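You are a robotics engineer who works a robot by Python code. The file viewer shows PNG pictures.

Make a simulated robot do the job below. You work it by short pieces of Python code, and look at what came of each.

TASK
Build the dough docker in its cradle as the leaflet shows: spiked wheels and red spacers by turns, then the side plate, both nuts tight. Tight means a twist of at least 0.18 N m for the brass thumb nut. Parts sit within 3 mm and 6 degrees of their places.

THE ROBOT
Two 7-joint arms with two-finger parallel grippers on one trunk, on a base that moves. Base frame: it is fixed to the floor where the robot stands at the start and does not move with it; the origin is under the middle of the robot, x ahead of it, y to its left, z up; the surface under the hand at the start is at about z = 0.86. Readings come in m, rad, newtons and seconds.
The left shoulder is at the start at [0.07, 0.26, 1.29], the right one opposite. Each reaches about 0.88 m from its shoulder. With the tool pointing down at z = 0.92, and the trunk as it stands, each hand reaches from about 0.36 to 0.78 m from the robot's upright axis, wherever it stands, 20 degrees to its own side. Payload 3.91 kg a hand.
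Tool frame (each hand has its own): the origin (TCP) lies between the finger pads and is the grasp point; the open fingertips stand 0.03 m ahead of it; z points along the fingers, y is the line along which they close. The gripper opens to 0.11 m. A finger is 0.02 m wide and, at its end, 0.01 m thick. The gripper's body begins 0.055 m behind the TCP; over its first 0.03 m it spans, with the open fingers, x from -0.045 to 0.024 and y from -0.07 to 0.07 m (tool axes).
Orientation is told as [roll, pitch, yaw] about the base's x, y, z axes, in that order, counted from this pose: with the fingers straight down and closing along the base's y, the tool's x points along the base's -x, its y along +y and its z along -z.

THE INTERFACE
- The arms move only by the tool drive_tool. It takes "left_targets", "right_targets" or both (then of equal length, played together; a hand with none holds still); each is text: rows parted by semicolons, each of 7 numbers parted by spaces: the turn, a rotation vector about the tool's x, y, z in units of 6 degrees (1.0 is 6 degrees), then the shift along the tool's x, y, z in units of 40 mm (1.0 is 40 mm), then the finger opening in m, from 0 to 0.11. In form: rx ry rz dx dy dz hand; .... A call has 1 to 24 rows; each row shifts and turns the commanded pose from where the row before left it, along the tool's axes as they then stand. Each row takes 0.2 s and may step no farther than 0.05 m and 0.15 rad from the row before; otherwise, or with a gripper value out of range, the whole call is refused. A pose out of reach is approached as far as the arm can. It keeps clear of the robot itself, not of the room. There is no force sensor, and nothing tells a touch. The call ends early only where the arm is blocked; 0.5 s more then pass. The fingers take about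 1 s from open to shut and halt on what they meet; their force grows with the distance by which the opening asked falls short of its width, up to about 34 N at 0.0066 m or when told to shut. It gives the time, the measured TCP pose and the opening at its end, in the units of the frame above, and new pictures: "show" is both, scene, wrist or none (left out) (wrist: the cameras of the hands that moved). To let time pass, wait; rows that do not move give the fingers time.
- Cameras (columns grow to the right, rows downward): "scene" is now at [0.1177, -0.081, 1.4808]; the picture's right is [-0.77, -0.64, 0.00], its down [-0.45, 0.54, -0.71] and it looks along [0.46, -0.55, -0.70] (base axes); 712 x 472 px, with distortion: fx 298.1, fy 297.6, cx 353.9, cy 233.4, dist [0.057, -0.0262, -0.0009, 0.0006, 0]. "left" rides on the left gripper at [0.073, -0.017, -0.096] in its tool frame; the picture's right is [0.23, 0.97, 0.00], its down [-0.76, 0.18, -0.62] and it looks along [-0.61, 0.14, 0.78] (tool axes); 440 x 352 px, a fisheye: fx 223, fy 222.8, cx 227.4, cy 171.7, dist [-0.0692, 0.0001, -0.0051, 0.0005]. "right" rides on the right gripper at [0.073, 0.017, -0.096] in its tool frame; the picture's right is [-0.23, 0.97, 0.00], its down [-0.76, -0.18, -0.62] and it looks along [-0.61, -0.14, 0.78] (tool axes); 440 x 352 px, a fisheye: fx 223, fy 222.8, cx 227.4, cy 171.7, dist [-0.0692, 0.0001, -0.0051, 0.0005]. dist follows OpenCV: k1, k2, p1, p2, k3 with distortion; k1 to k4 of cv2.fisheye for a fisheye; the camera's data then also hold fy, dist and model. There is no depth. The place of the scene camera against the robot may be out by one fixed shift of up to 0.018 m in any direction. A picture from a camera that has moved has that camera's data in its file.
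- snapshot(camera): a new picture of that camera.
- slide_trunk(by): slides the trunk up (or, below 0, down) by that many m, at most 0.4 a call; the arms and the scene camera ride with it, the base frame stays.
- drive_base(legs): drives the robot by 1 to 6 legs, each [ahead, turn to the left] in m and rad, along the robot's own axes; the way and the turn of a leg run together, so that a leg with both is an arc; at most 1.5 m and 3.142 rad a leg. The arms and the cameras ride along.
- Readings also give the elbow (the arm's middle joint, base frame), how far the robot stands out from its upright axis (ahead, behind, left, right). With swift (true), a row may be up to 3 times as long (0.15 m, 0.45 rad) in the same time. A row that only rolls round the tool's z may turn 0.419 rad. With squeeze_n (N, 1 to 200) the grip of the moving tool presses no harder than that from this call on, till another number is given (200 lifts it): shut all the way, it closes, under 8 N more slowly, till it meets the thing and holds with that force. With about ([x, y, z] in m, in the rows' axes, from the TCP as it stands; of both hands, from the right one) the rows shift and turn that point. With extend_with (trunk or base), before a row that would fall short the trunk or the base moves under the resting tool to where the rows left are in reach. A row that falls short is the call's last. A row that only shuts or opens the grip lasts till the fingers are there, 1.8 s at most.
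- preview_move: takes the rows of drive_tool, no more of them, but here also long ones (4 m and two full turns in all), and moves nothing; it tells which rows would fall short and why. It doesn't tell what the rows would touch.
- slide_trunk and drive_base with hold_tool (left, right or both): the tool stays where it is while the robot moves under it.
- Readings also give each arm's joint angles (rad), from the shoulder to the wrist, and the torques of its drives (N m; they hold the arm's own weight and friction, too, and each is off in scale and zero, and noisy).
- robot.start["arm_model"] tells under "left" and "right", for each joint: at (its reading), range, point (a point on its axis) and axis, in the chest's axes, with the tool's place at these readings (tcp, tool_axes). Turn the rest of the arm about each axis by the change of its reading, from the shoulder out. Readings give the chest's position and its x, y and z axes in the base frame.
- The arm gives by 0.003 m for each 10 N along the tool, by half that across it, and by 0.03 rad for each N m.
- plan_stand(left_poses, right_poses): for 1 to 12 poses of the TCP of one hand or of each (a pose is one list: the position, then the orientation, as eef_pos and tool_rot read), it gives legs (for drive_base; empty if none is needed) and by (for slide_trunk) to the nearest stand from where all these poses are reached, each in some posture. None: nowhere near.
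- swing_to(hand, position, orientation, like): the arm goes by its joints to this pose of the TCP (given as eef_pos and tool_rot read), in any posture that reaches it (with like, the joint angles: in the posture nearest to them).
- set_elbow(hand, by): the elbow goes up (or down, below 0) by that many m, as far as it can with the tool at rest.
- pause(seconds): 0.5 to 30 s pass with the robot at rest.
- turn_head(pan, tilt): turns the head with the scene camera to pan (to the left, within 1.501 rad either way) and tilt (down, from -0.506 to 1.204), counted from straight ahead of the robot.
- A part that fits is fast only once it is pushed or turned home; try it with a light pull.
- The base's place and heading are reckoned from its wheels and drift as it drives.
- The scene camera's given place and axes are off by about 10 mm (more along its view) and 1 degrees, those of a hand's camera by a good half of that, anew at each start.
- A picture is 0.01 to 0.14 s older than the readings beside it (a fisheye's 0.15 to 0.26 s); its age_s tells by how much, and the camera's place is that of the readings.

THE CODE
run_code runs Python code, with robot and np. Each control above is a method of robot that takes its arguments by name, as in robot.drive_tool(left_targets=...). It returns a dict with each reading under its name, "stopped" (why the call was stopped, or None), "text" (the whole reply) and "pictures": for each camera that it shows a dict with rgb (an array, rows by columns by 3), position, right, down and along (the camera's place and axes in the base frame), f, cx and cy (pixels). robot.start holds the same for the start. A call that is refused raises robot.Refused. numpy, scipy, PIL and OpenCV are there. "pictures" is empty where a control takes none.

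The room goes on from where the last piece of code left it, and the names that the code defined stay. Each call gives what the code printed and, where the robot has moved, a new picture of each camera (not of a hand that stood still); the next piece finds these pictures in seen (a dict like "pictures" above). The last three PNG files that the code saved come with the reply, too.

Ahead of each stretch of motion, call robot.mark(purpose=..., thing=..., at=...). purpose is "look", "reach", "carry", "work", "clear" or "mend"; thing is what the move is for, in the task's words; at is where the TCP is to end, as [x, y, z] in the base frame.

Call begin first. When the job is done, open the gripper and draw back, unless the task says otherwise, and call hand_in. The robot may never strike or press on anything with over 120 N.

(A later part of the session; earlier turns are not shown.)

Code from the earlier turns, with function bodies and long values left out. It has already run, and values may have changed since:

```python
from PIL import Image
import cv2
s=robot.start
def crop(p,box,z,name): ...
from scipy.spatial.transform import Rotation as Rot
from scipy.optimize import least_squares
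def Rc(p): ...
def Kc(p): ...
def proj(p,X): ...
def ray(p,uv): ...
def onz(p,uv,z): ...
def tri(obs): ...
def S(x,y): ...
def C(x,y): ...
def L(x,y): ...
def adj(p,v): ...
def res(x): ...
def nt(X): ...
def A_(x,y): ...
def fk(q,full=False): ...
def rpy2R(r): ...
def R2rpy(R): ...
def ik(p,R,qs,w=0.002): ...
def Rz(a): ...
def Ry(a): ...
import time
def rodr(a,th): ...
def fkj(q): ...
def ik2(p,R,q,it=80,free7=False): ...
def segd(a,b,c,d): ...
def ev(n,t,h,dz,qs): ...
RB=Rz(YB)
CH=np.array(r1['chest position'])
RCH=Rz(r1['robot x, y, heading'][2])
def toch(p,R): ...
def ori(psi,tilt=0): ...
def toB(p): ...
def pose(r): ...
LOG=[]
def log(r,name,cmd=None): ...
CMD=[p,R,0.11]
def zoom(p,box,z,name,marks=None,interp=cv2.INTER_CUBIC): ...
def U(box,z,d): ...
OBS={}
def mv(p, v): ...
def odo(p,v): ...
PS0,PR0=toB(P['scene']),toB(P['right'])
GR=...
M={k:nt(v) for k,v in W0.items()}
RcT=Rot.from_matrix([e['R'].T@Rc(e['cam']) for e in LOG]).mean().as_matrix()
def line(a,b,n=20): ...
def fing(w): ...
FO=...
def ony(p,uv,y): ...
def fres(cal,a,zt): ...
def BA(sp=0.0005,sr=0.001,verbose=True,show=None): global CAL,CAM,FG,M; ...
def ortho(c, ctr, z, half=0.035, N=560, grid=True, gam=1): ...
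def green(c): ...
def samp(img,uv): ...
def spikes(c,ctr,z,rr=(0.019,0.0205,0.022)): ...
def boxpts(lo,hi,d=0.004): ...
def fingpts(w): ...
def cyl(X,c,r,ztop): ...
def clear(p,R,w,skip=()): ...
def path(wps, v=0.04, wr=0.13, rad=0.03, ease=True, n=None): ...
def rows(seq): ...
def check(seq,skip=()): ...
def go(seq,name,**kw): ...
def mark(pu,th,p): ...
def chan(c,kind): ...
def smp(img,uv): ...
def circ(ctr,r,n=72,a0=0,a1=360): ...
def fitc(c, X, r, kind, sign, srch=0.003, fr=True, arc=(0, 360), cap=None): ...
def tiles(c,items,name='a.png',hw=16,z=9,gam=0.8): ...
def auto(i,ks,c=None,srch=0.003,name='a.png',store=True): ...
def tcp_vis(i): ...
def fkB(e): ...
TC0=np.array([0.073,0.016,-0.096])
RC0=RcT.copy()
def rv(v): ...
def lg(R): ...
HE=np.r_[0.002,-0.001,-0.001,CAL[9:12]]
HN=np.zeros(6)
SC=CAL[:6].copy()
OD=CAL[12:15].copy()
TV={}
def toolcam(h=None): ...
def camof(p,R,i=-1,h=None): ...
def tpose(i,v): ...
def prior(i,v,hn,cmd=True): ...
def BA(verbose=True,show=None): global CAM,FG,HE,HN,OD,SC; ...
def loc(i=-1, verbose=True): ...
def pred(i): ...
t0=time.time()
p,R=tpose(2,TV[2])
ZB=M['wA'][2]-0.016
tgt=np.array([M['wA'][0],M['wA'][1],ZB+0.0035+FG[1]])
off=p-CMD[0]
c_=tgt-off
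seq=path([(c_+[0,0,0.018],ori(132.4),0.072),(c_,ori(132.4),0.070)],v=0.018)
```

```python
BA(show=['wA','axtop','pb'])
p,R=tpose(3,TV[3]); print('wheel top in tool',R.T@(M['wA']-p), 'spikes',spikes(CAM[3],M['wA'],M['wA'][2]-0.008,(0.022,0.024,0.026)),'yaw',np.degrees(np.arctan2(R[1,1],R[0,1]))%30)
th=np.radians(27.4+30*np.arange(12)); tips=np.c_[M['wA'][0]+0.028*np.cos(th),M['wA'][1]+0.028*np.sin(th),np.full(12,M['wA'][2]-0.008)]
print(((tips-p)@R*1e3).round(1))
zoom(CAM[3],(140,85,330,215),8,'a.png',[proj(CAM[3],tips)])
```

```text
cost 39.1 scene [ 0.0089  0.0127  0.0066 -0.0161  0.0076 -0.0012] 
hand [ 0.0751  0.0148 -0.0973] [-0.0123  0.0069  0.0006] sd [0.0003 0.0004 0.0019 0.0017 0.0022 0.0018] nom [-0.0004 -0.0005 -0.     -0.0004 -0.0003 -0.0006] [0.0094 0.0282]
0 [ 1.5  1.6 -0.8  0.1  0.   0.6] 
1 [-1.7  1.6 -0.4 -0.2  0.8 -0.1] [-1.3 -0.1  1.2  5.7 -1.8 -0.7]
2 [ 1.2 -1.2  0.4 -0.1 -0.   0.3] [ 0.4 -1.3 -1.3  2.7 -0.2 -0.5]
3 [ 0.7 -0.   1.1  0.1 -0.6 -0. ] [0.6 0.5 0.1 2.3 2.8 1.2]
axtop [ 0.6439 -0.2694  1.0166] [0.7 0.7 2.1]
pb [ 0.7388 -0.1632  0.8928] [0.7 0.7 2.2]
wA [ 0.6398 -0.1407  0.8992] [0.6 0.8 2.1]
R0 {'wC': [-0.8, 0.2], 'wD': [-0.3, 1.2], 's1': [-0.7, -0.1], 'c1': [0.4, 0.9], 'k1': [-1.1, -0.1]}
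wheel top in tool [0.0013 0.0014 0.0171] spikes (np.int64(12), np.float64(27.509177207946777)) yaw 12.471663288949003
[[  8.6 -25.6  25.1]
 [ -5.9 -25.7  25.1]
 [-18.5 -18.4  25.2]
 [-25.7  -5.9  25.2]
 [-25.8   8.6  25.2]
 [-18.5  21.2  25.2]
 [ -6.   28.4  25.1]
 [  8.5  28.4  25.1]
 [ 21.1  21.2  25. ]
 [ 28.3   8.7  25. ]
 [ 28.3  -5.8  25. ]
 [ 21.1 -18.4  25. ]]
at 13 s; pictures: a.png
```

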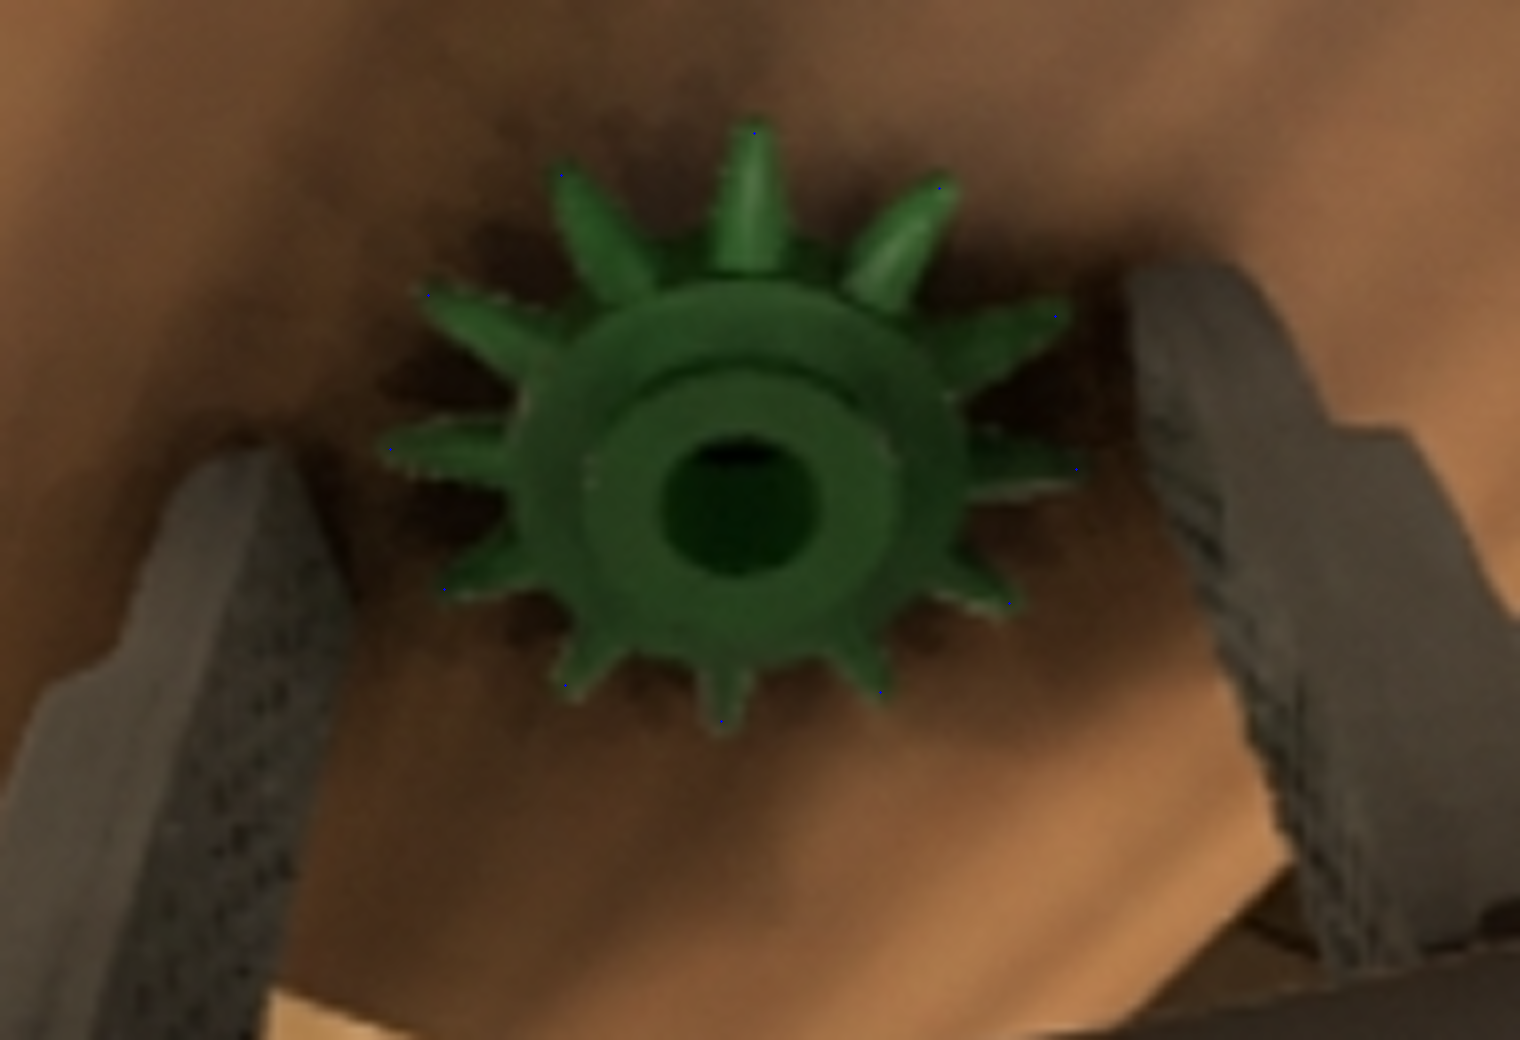

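```python
c_=CMD[0]+R@np.array([0.0012,0.0012,0.0015])
seq=[(c_,CMD[1],0.067),(c_,CMD[1],0.064),(c_,CMD[1],0.0)]
e=go(seq,'grip wA',squeeze_n=15)
auto(-1,['wB','pb','pc'],srch=0.003,name=None); p,R=loc()
c=CAM[len(LOG)-1]; ct,rr,sc=fitc(c,M['wA'],0.0061,'G',1,0.004); print(ct,rr,R.T@(ct-p),spikes(c,ct,ct[2]-0.008,(0.021,0.023,0.025)))
zoom(c,(140,85,330,215),8,'a.png',[proj(c,circ(ct,rr,16)),proj(c,circ(ct-[0,0,0.008],0.029,60))])
```

```text
4 grip wA t 14.3 stop None p [ 0.64   -0.1396  0.9138] grip 0.0555 q [ 1.686  0.279 -2.203  1.967 -0.969 -0.112  0.887] tq [20.47, 0.93, 5.57, 0.45, -0.08, -0.04, 0.01]
   err mm [ 0.6  1.3 -0.8] rot mrad [ 2.3  3.4 -0.7]
wB [-0.67 -0.95] r 6.05 0.78
pb [-0.22 -0.58] r 4.58 0.55
pc [-0.04 -0.79] r 4.7 0.58
loc 4 [ 0.6398 -0.1399  0.9149] vs cmd [ 0.5  1.1  0.3  2.5  2.9 -0.3] {'wB': [-0.2, 0.1], 'pb': [-0.0, -0.0], 'pc': [0.2, 0.0]}
[ 0.6405 -0.1397  0.8992] 0.0061664926786111525 [ 0.0003 -0.0006  0.0158] (np.int64(12), np.float64(27.64656114578247))
at 14 s; pictures: scene, right, a.png
```

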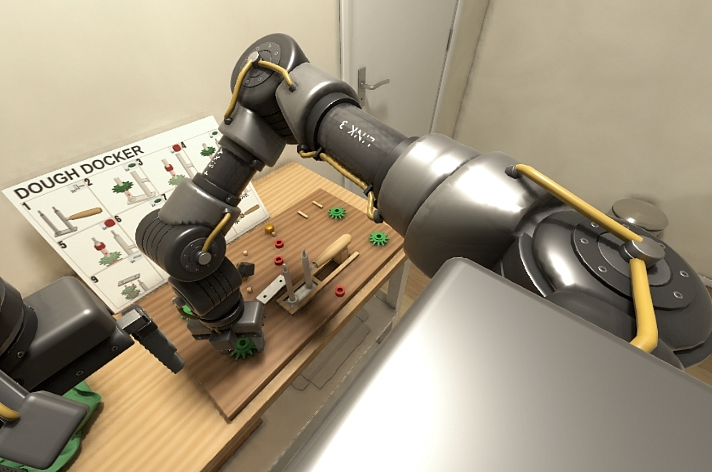

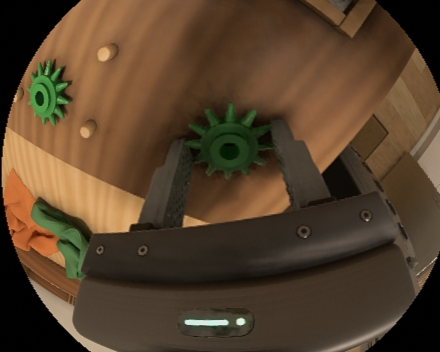

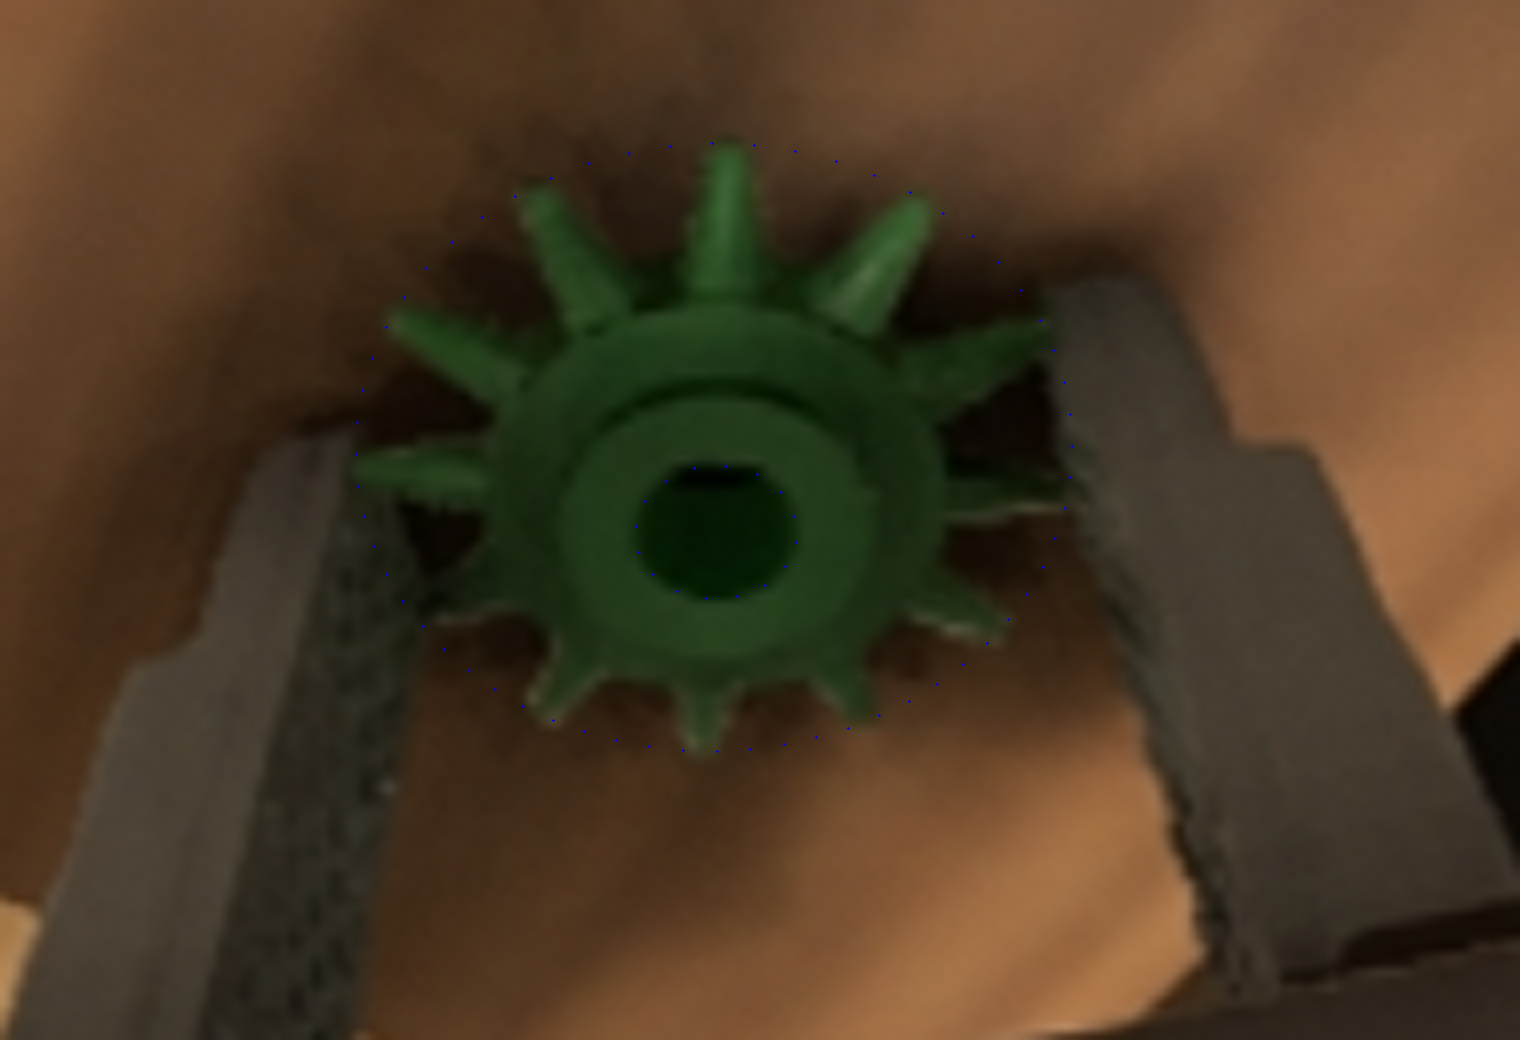

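```python
HELD=R.T@(ct-p)
ax=M['axtop']
mark("carry","first spiked wheel",(ax[0],ax[1],0.966))
seq=path([((0.640,-0.142,0.97),ori(130),0),((0.642,-0.18,1.06),ori(112),0),((ax[0],ax[1]+0.038,1.06),ori(105),0)],rad=0.04)
check(seq); e=go(seq,'hover1')
c=pred(-1); zoom(c,(60,0,400,230),4,'b.png',[proj(c,list(M.values()))])
```

```text
7 rows; nearest mm: [('fing-axle', 28), ('cam-axle', 40), ('body-axle', 68), ('fing-post', 74)]
5 hover1 t 16.8 stop None p [ 0.644  -0.2337  1.0602] grip 0.0317 q [ 2.032  0.586 -2.131  2.18  -1.117  0.155  1.271] tq [18.68, -1.72, 6.11, -0.79, -0.16, 0.06, 0.01]
   err mm [ 0.  -2.4  0.2] rot mrad [ 2.4  2.7 -2.5]
at 17 s; pictures: scene, right, b.png
```

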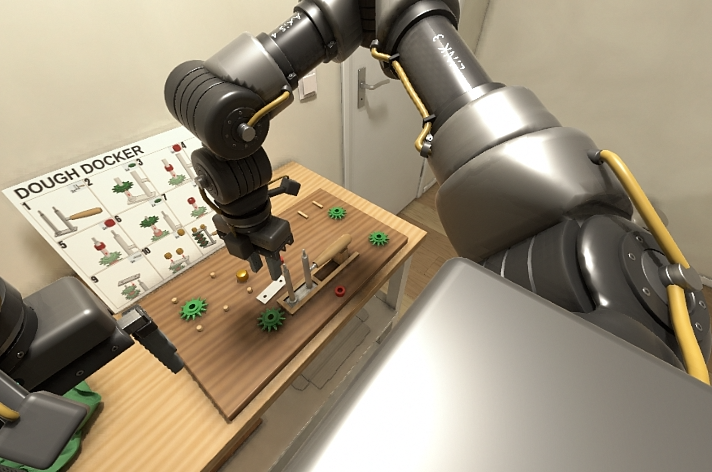

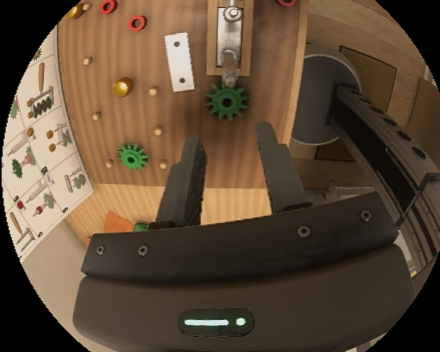

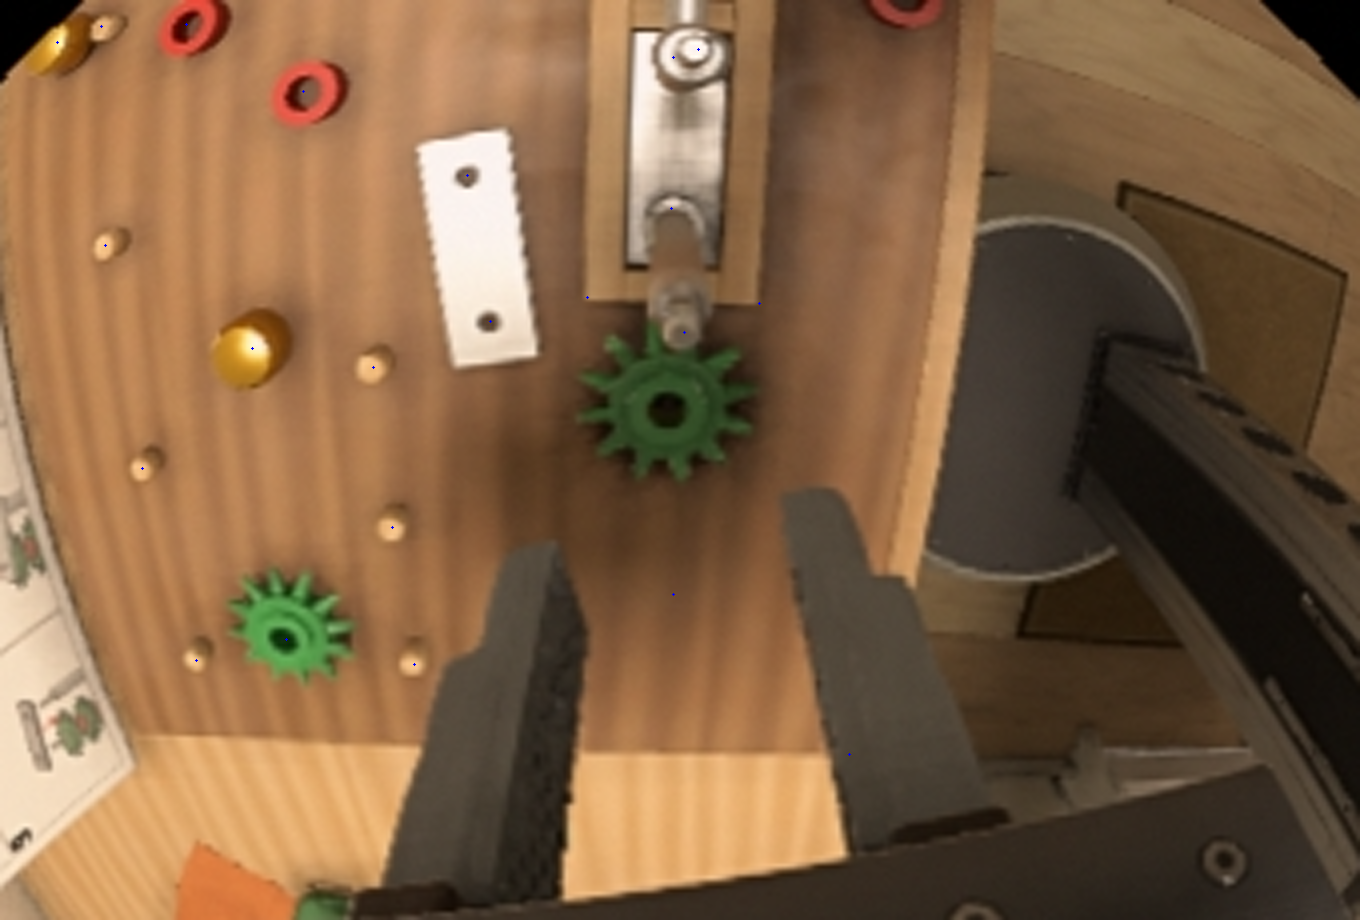

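```python
sn=robot.snapshot(camera='right'); print(sn['text']); 
tc=toolcam()
def fingw(w):
    a,z=FG; return np.array([[sx*a,sy*w/2,z] for sx in(1,-1) for sy in (1,-1)])
ims=[zoom(c_,(170,100,300,180),6,None,[proj(tc,fingw(0.0317))]) for c_ in (LOG[5]['cam'],sn['pictures']['right'])]
Image.fromarray(np.hstack(ims)).save('a.png')
print(LOG[5]['cam']['age_s'],LOG[5]['r']['text'])
zoom(LOG[5]['cam'],(195,0,265,130),10,'b.png')
zoom(LOG[5]['scene'],(230,220,330,345),8,'c.png')
```

```text
taken
0.241 time_s: 16.8
left_eef_pos: [0.4866, -0.1748, 1.2014]
left_tool_rot: [-0.001, -0.001, -0.338]
left_grip_width: 0.1099
left_joint angles: [2.323, -0.002, -1.686, 2.176, -1.005, 0.539, -2.417]
left_joint torques: [13.58, 4.95, 5.55, -3.07, 0.09, 0.03, 0.0]
left_elbow: [0.5933, 0.0338, 1.5469]
right_eef_pos: [0.5252, -0.4399, 1.0602]
right_tool_rot: [0.002, -0.003, 1.481]
right_grip_width: 0.0317
right_joint angles: [2.032, 0.586, -2.131, 2.18, -1.117, 0.155, 1.271]
right_joint torques: [18.68, -1.72, 6.11, -0.79, -0.16, 0.06, 0.01]
right_elbow: [0.3915, -0.6108, 1.4227]
right joints allow a turn about the tool's z of: [1.745, -4.189]
trunk travel left (down, up): [-0.8, 0.14]
robot x, y, heading: [0.1911, -0.0661, -0.337]
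stands out: [0.501, 0.284, 0.323, 0.525]
chest position: [0.1891, -0.0654, 1.2908]
chest axes: [[0.9432, -0.3321, -0.0002], [0.3321, 0.9432, -0.0001], [0.0002, 0.0, 1.0]]
head pan, tilt: [-0.874, 0.778]
at 18 s; pictures: a.png, b.png, c.png
```

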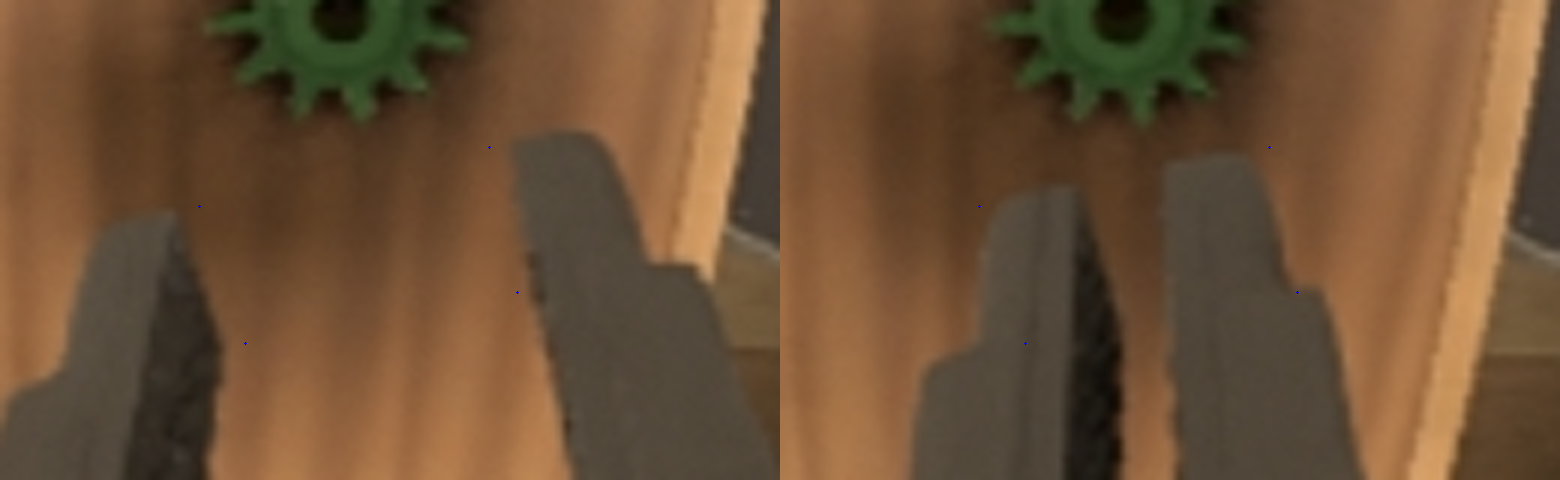

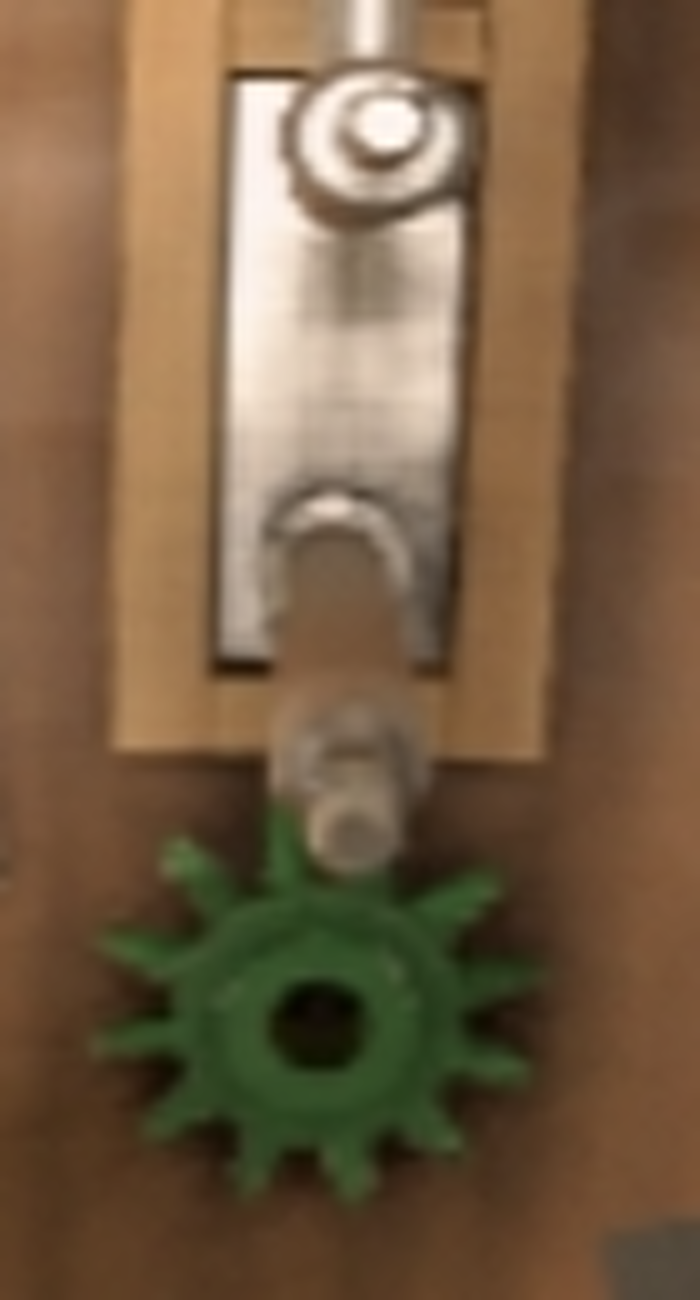

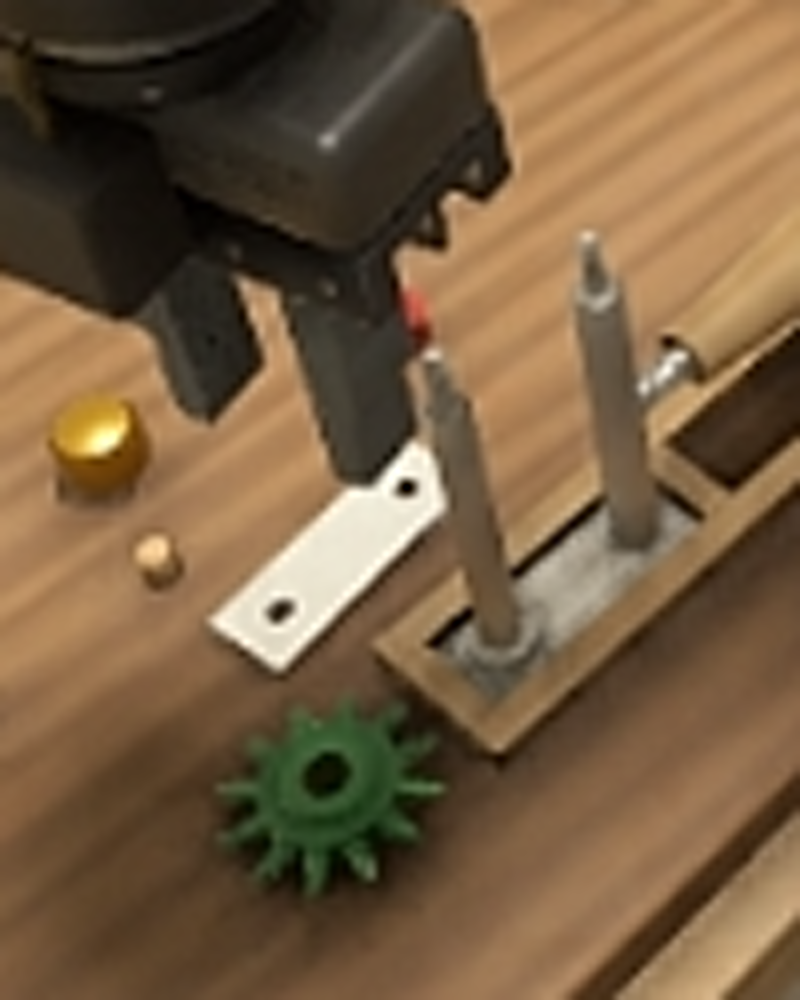

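```python
auto(5,['s2','s3','h1','h2','pa','pb','pc','pd','pe','pf','wB'],srch=0.002)
OBS[5].update(U((195,0),10,dict(k1=(112,751),k2=(546,761),axtop=(354,828),posttop=(388,121))))
BA(show=['axtop','posttop','h1','h2','wB','s3','pa'])
c=CAM[5]
g=onz(c,(195+32-0.5,102.5-0.5),M['wB'][2])[0]; WA,rr,_=fitc(c,g,0.006,'G',1,0.002); print(WA,rr,spikes(c,WA,WA[2]-0.008,(0.022,0.024,0.026)))
tc=toolcam()
for w,uvs in ((0.0555,[(140+352/8-.5,85+432/8-.5),(140+1047/8-.5,85+288/8-.5)]),(0.0702,[(140+275/8-.5,85+443/8-.5),(140+1126/8-.5,85+272/8-.5)])):
    print(w,onz(tc,uvs,FG[1])*1e3)
```

```text
s2 [-0.16  0.84] r 5.88 0.68
s3 [-0.01  0.49] r 5.97 0.67
h1 [0.69 0.42] r 2.9 0.88
h2 [0.32 0.61] r 3.27 0.83
pa [1.14 0.41] r 4.83 0.61
pb [0.49 0.67] r 4.62 0.64
pc [1.34 1.  ] r 4.82 0.6
pd [1.45 0.55] r 4.95 0.58
pe [1.21 0.61] r 4.61 0.64
pf [0.58 0.47] r 4.67 0.63
wB [ 1.17 -0.05] r 5.29 0.74
cost 49.3 scene [ 0.0094  0.0125  0.0066 -0.0169  0.0069 -0.0007] 
hand [ 0.075   0.0146 -0.0974] [-0.0114  0.0079  0.0008] sd [0.0003 0.0003 0.0018 0.0015 0.002  0.0017] nom [-0.0001 -0.0001 -0.0003 -0.0006  0.0001 -0.0008] [0.0094 0.0282]
0 [ 1.8  1.2 -1.   0.   0.   0.4] 
1 [-1.4  1.8 -0.5  0.3  0.7 -0.1] [-0.9  0.   1.1  6.2 -2.  -0.6]
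2 [ 1.4 -1.   0.3 -0.1 -0.1 -0.1] [ 0.6 -1.1 -1.4  2.7 -0.2 -0.8]
3 [ 0.9  0.1  0.8  0.  -0.7 -0.3] [ 0.8  0.6 -0.1  2.3  2.7  1. ]
4 [ 0.1 -0.2  0.9  0.2 -0.6  0.1] [ 0.7  1.1  0.1  2.5  2.8 -0.6]
5 [-0.7  0.2 -0.2 -0.8  1.   1.3] [-0.7 -2.2  0.   1.6  3.7 -1.2]
axtop [ 0.6442 -0.2694  1.0161] [0.5 0.5 1.9]
h1 [ 0.7002 -0.2357  0.8882] [0.6 0.6 2.2]
h2 [ 0.7061 -0.2854  0.8882] [0.6 0.6 2.2]
pa [ 0.7392 -0.2233  0.8925] [0.7 0.6 2. ]
posttop [ 0.644  -0.3189  1.0161] [0.5 0.5 1.9]
s3 [ 0.7558 -0.3217  0.8956] [0.8 0.6 2.2]
wB [ 0.7889 -0.1184  0.8984] [0.9 0.9 2. ]
R0 {'wC': [-0.8, 0.2], 'wD': [-0.4, 1.2], 's1': [-0.8, -0.1], 'axtop': [-0.8, -0.5], 'c1': [0.3, 0.9], 'k1': [-1.0, -0.0]}
[ 0.6438 -0.209   0.8984] 0.005718125076990042 (np.int64(12), np.float64(11.98132578531901))
0.0555 [[  9.2544 -29.309   28.2071]
 [  9.472   28.4404  28.2071]]
0.0702 [[  9.9413 -36.0736  28.2071]
 [  9.7132  34.9881  28.2071]]
at 18 s; pictures: a.png
```

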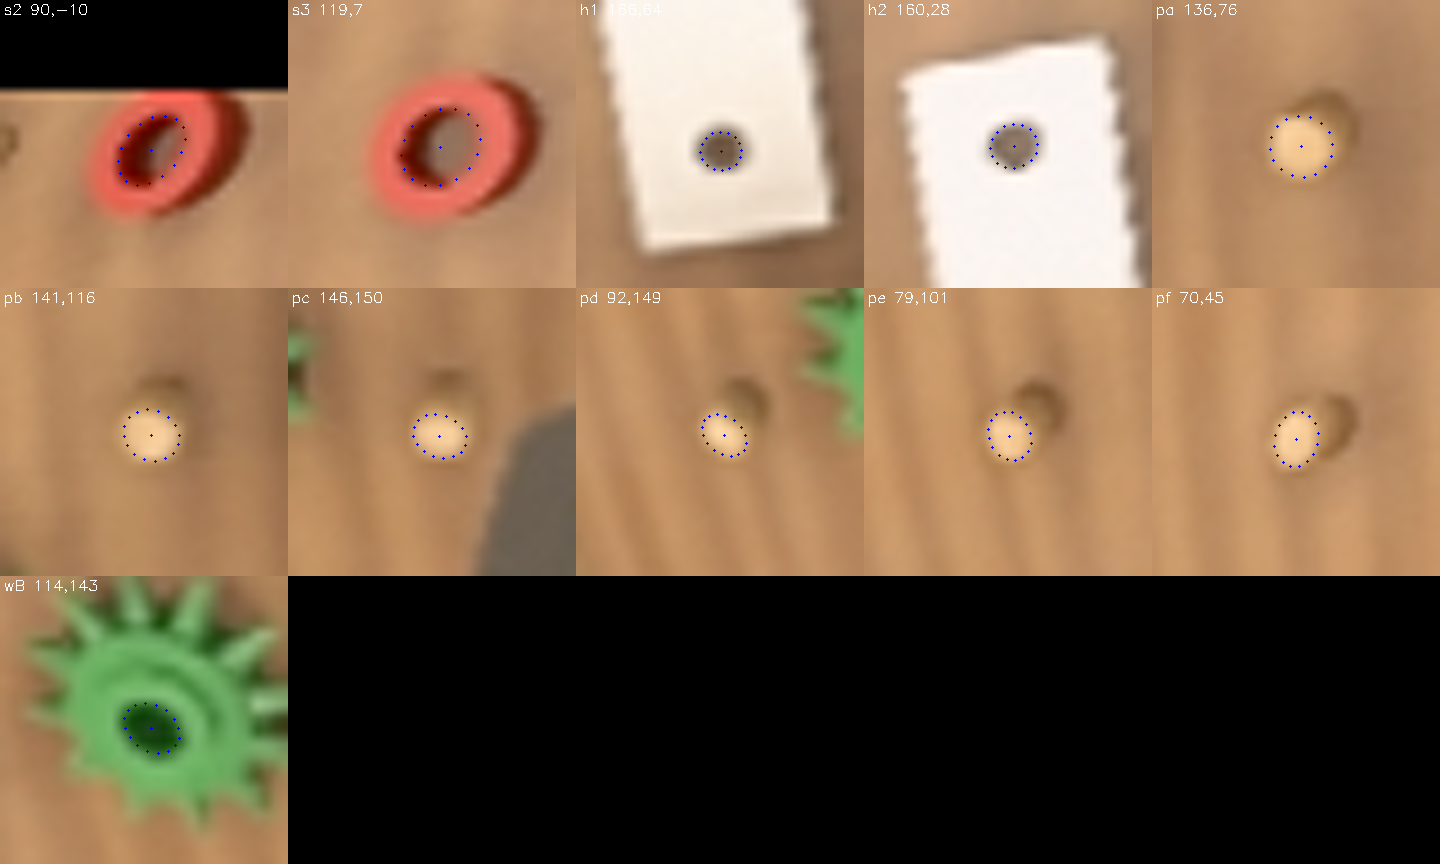

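```python
sn=robot.snapshot(camera='right'); SN0=sn['pictures']['right']
def gam(c,g=0.6): q=dict(c); q['rgb']=(255*(c['rgb']/255.)**g).astype(np.uint8); return q
zoom(gam(SN0),(195,115,265,225),12,'a.png')
tc=toolcam()
def ftiles(lst,name):
    rowsim=[]
    for c_,w in lst:
        ims=[]
        for sy in(-1,1):
            X=np.array([[FG[0],sy*w/2,FG[1]],[-FG[0],sy*w/2,FG[1]]]); uv=proj(tc,X); u,v=np.round(uv.mean(0)).astype(int)
            im=zoom(gam(c_),(u-14,v-20,u+14,v+20),12,None,[uv]).copy(); cv2.putText(im,'%d,%d w%.1f'%(u-14,v-20,w*1e3),(3,14),0,0.5,(255,255,255),1); ims.append(im)
        rowsim.append(np.hstack(ims))
    Image.fromarray(np.vstack([np.hstack(rowsim[i:i+2]) for i in range(0,len(rowsim),2)])).save(name)
ftiles([(LOG[0]['cam'],0.11),(LOG[2]['cam'],0.0758),(LOG[3]['cam'],0.0702),(LOG[4]['cam'],0.0555)],'b.png')
```

```text
at 18 s; pictures: a.png, b.png
```

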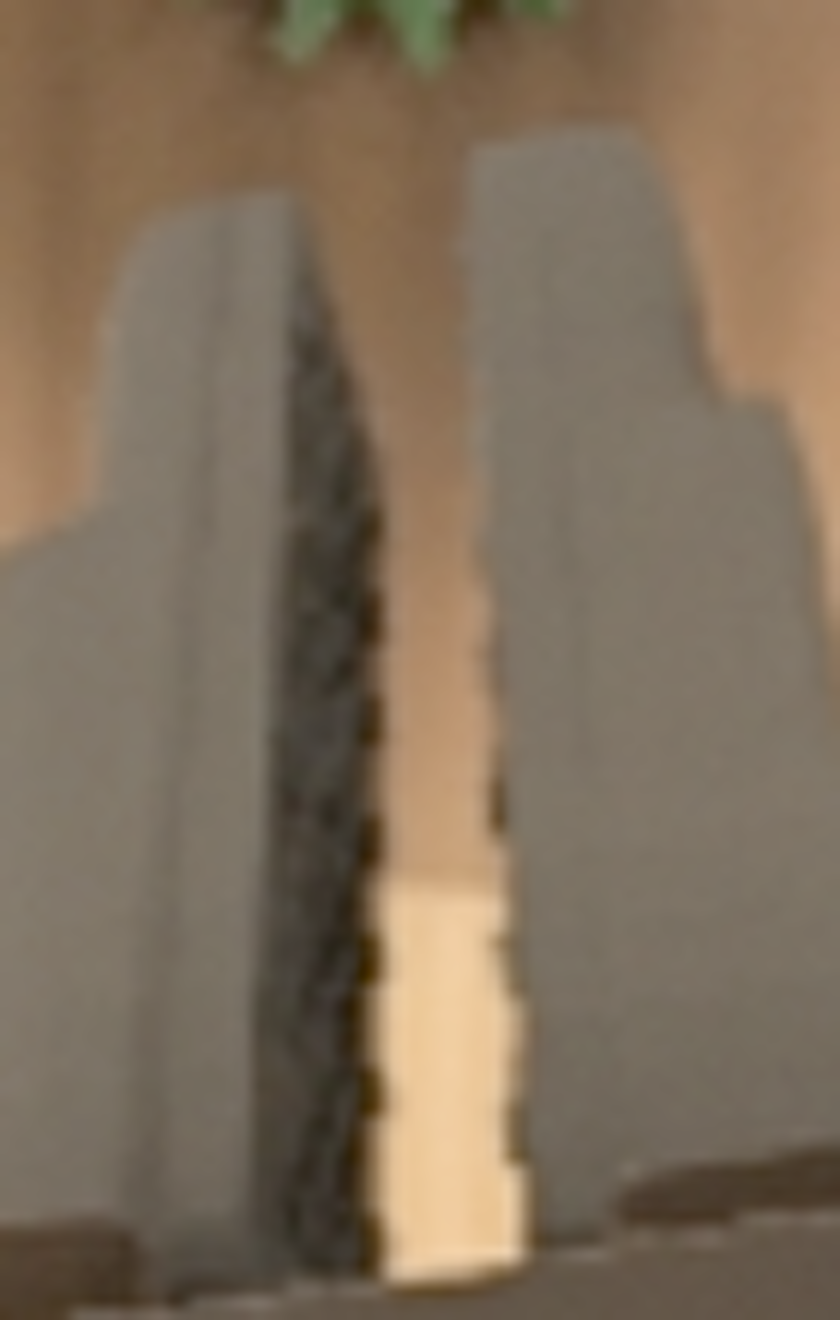

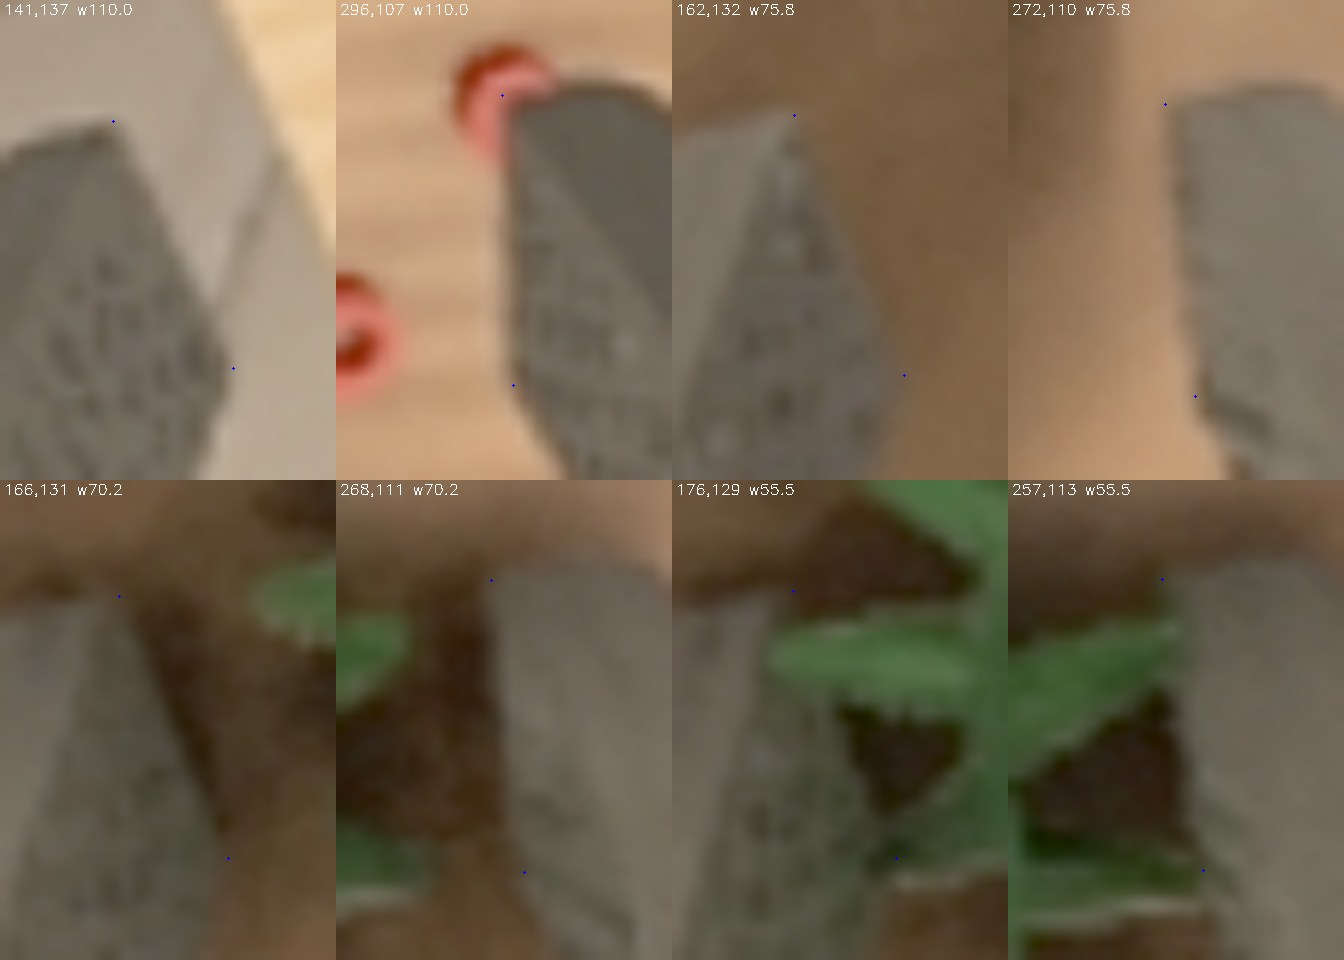

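```python
def T4(ol,orr,a,b,c,d): return np.array([np.array(o_)+np.array(x)/12-0.5 for o_,x in((ol,a),(ol,b),(orr,c),(orr,d))])
FOB=[(0.11,T4((141,137),(296,107),(118,122),(232,378),(169,101),(176,381))),(0.0758,T4((162,132),(272,110),(118,105),(229,392),(160,102),(192,400))),(0.0702,T4((166,131),(268,111),(112,107),(226,385),(152,96),(184,395)))]
USEF=True
def fres(cal,a,zt,b):
    tc=toolcam(cal); r=[]
    for w,uv in FOB:
        y=w/2+b; r.append(((proj(tc,np.array([[a,-y,zt],[-a,-y,zt],[a,y,zt],[-a,y,zt]]))-uv)/0.45).ravel())
    e=[ony(tc,FO[k],y)[0][0] for k,y in(('lrp',-.055-b),('lrm',-.055-b),('rrm',.055+b))]
    r.append(np.array([e[0]+e[1],e[1]-e[2]])/0.0007)
    r=np.concatenate(r)*(1 if USEF else 1e-3)
    return np.r_[r,(b-0.0005)/0.0005,(zt-0.03)/0.0006,(a-0.0095)/0.001]
def BA(verbose=True,show=None,views=True):
    global HE,HN,SC,OD,FG,CAM
    hv=[k for k in OBS if isinstance(k,int) and len(OBS[k])]
    nm=sorted({k for o in OBS.values() for k in o})
    for k in nm:
        if k not in M:
            v=[a for a in hv if k in OBS[a]][-1]; M[k]=onz(LOG[v]['cam'],OBS[v][k],0.89)[0]
    n1=24; n0=n1+6*len(hv); ix={k:n0+3*j for j,k in enumerate(nm)}
    p_,R_=pose(s)
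    def cam(x,v):
        if v=='S0': return odo(adj(PS0,x[:6]),x[12:15])
        if v=='S1': return adj(LOG[0]['scene'],x[:6])
        if v=='R0': q=odo(camof(p_,R_,0,x[6:12]),x[12:15]); q['rgb']=PR0['rgb']; return q
        j=hv.index(v); return camof(*tpose(v,x[n1+6*j:n1+6*j+6]),v,x[6:12])
    B=[(lambda x:np.r_[x[:3]/0.012,x[3:6]/0.012,x[6:9]/0.004,x[9:12]/0.01,x[12:15]/0.01,x[15:18]/0.001,x[18:21]/0.003],list(range(21))),
       (lambda x:fres(x[6:12],*x[21:24]),list(range(6,12))+[21,22,23])]
    for j,v in enumerate(hv): B.append((lambda x,j=j,v=v:prior(v,x[n1+6*j:n1+6*j+6],x[15:21]),list(range(15,21))+list(range(n1+6*j,n1+6*j+6))))
    for v,o in OBS.items():
        ks=list(o)
        if not ks: continue
        I=np.array([[ix[k],ix[k]+1,ix[k]+2] for k in ks]); uv=np.array([o[k] for k in ks]); sg={'S0':0.7,'R0':1.0,'S1':0.4,0:0.4}.get(v,0.3)
        dep=list(range(15)) if isinstance(v,str) else list(range(6,12))+list(range(n1+6*hv.index(v),n1+6*hv.index(v)+6))
        B.append((lambda x,v=v,I=I,uv=uv,sg=sg:((proj(cam(x,v),x[I])-uv)/sg).ravel(),dep+list(I.ravel())))
    for g in GR:
        I=[ix[k]+2 for k in g if k in ix]
        if len(I)>1: B.append((lambda x,I=I:(x[I]-x[I].mean())/0.0002,I))
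    def res(x): return np.concatenate([f(x) for f,_ in B])
    def jac(x):
        Js=[]
        for f,dep in B:
            r0=f(x); J=np.zeros((len(r0),len(x)))
            for d in dep:
                y=x.copy(); y[d]+=2e-5; J[:,d]=(f(y)-r0)/2e-5
            Js.append(J)
        return np.vstack(Js)
    x0=np.r_[SC,HE,OD,HN,FG,np.concatenate([TV.get(v,np.zeros(6)) for v in hv]),np.concatenate([M[k] for k in nm])]
    o=least_squares(res,x0,jac,loss='soft_l1',x_scale=0.001,max_nfev=20,ftol=1e-5)
    x=o.x; SC,HE,OD,HN,FG=x[:6],x[6:12],x[12:15],x[15:21],x[21:24]; M.update(zip(nm,x[n0:].reshape(-1,3))); CAM.update({v:cam(x,v) for v in OBS if len(OBS[v])})
    for j,v in enumerate(hv): TV[v]=x[n1+6*j:n1+6*j+6]
    sd=np.sqrt(np.diag(np.linalg.inv(o.jac.T@o.jac)))
    if verbose:
        print('cost',round(o.cost,1),'hand',TC0+HE[:3],HE[3:],'sd',sd[6:12],'finger',FG,sd[21:24])
        for v in (hv if views is True else hv[-views:] if views else []):
            p,R=tpose(v,TV[v]); cm=LOG[v]['cmd']; print(v,(TV[v]*1e3).round(1),'' if cm is None else (np.r_[p-cm[0],lg(R@cm[1].T)]*1e3).round(1))
        for k,s_ in zip(nm,sd[n0:].reshape(-1,3)):
            if show is None or k in show: print(k,M[k],(s_*1e3).round(1))
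        for v,ob in OBS.items():
            bad={k:(proj(CAM[v],M[k])[0]-ob[k]).round(1).tolist() for k in ob if np.abs(proj(CAM[v],M[k])[0]-ob[k]).max()>0.7}
            if bad and v!='R0': print(v,bad)
def lg(R): return Rot.from_matrix(R).as_rotvec()
FG=np.r_[FG[:2],0.0005]
USEF=False; t0=time.time(); BA(show=['axtop','wA'],views=0); print(time.time()-t0)
USEF=True; BA(show=['axtop','wA','h1','s1','pa','k1','c1'],views=0)
p,R=tpose(4,TV[4]); ct,rr,sc=fitc(CAM[4],M['wA'],0.0061,'G',1,0.003); print('wheel top in tool at the grip',R.T@(ct-p))
```

```text
cost 44.6 hand [ 0.0744  0.0152 -0.1009] [-0.0106  0.009  -0.0028] sd [0.001  0.0011 0.0021 0.0019 0.0027 0.0036] finger [0.0095 0.03   0.0005] [0.001  0.0006 0.0005]
axtop [ 0.6436 -0.269   1.0198] [0.9 0.8 2.3]
wA [ 0.6389 -0.1405  0.9023] [1.1 0.9 2.3]
1.4954338073730469
cost 55.6 hand [ 0.0757  0.015  -0.0971] [-0.012   0.0068  0.0011] sd [0.0005 0.0004 0.001  0.0016 0.0021 0.0017] finger [0.0097 0.0296 0.0005] [0.0001 0.0008 0.0003]
axtop [ 0.6442 -0.27    1.016 ] [0.5 0.6 1.4]
c1 [ 0.5603 -0.0492  0.8813] [1.  1.2 1.6]
h1 [ 0.7003 -0.2363  0.888 ] [0.6 0.7 1.6]
k1 [ 0.6697 -0.2443  0.8916] [0.5 0.6 1.4]
pa [ 0.7393 -0.2239  0.8923] [0.7 0.7 1.4]
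s1 [ 0.5805 -0.3544  0.8954] [0.6 0.6 1.6]
wA [ 0.64   -0.1409  0.8984] [0.5 0.7 1.4]
wheel top in tool at the grip [ 0.0008 -0.0004  0.0164]
at 18 s; pictures: none, as the robot has not moved
```

```python
c=CAM[5]; WA,rr,_=fitc(c,np.r_[WA[:2],M['wB'][2]],0.006,'G',1,0.002); print(WA,spikes(c,WA,WA[2]-0.008,(0.022,0.024,0.026)))
ZB=M['wB'][2]-0.016; print(ZB)
for psi in (57,117,147,267):
    d=clear(np.r_[WA[:2],ZB+0.031],ori(psi),0.07); print(psi,[(k,round(v*1e3)) for k,v in sorted(d.items(),key=lambda x:x[1])[:4]])
CMD[2]=0.009
seq=path([((WA[0],WA[1]+0.004,1.05),ori(62),0.06),((WA[0],WA[1],0.98),ori(57),0.072),((WA[0],WA[1],0.94),ori(57),0.072)],rad=0.015,wr=0.14,v=0.03)
check(seq); print(robot.preview_move(right_targets=rows(seq))['text'])
```

```text
[ 0.6439 -0.2095  0.8982] (np.int64(12), np.float64(11.933450063069662))
0.8822126690433914
57 [('body-axle', 9), ('fing-stack', 12), ('cam-axle', 26), ('fing-axle', 35)]
117 [('cam-axle', 2), ('cam-post', 7), ('body-axle', 12), ('fing-stack', 16)]
147 [('fing-stack', -5), ('body-axle', 1), ('fing-axle', 18), ('cam-axle', 27)]
267 [('body-axle', 10), ('fing-stack', 31), ('fing-pa', 44), ('fing-axle', 54)]
11 rows; nearest mm: [('body-axle', 19), ('fing-stack', 23), ('fing-axle', 30), ('cam-axle', 39)]
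every row is in reach
at 18 s; pictures: scene, right
```

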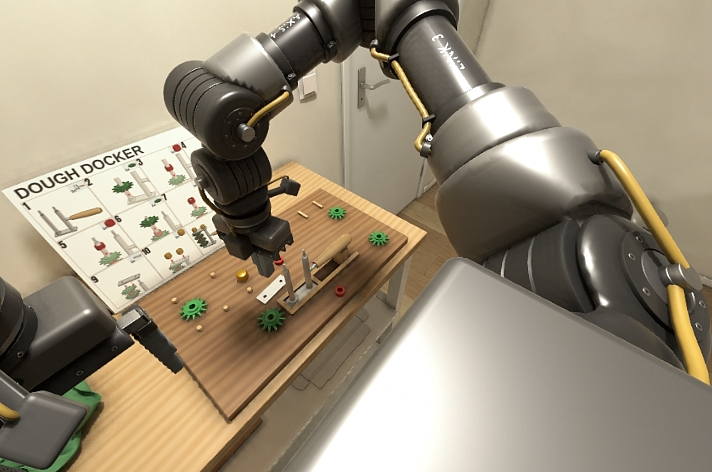

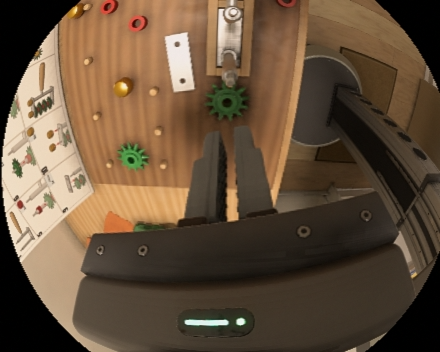

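```python
mark("mend","first spiked wheel",(WA[0],WA[1],0.913))
e=go(seq,'pre wA2')
M['wE']=WA.copy(); GR[0].append('wE'); OBS[5]['wE']=proj(CAM[5],WA)[0]
def vis(i,ks,mrg=6):
    c=pred(i); out=[]; w=LOG[i]['r']['right_grip_width']
    for k in ks:
        uv=proj(c,M[k])[0]
        if mrg<uv[0]<440-mrg and mrg<uv[1]<230-(uv[0]-100)*0.125-mrg and np.hypot(uv[0]-227,uv[1]-172)<215: out.append(k)
    return out
LM=['pa','pb','pc','pd','pe','pf','pg','h1','h2','s1','s2','s3','wB','wC','wD','wE']
print(vis(-1,LM)); c=pred(-1); zoom(c,(40,0,420,250),4,'b.png',[proj(c,list(M.values()))])
```

```text
6 pre wA2 t 20.8 stop None p [ 0.6438 -0.2103  0.9411] grip 0.0724 q [ 1.733  0.49  -2.168  2.051 -1.044 -0.099  2.077] tq [19.97, 0.18, 5.83, 0.85, -0.01, -0.07, 0.01]
   err mm [-0.1 -0.8  1.1] rot mrad [-1.1  1.9 -0.8]
['pa', 'pf', 'pg', 'h1', 'h2', 's2', 's3', 'wE']
at 21 s; pictures: scene, right, b.png
```

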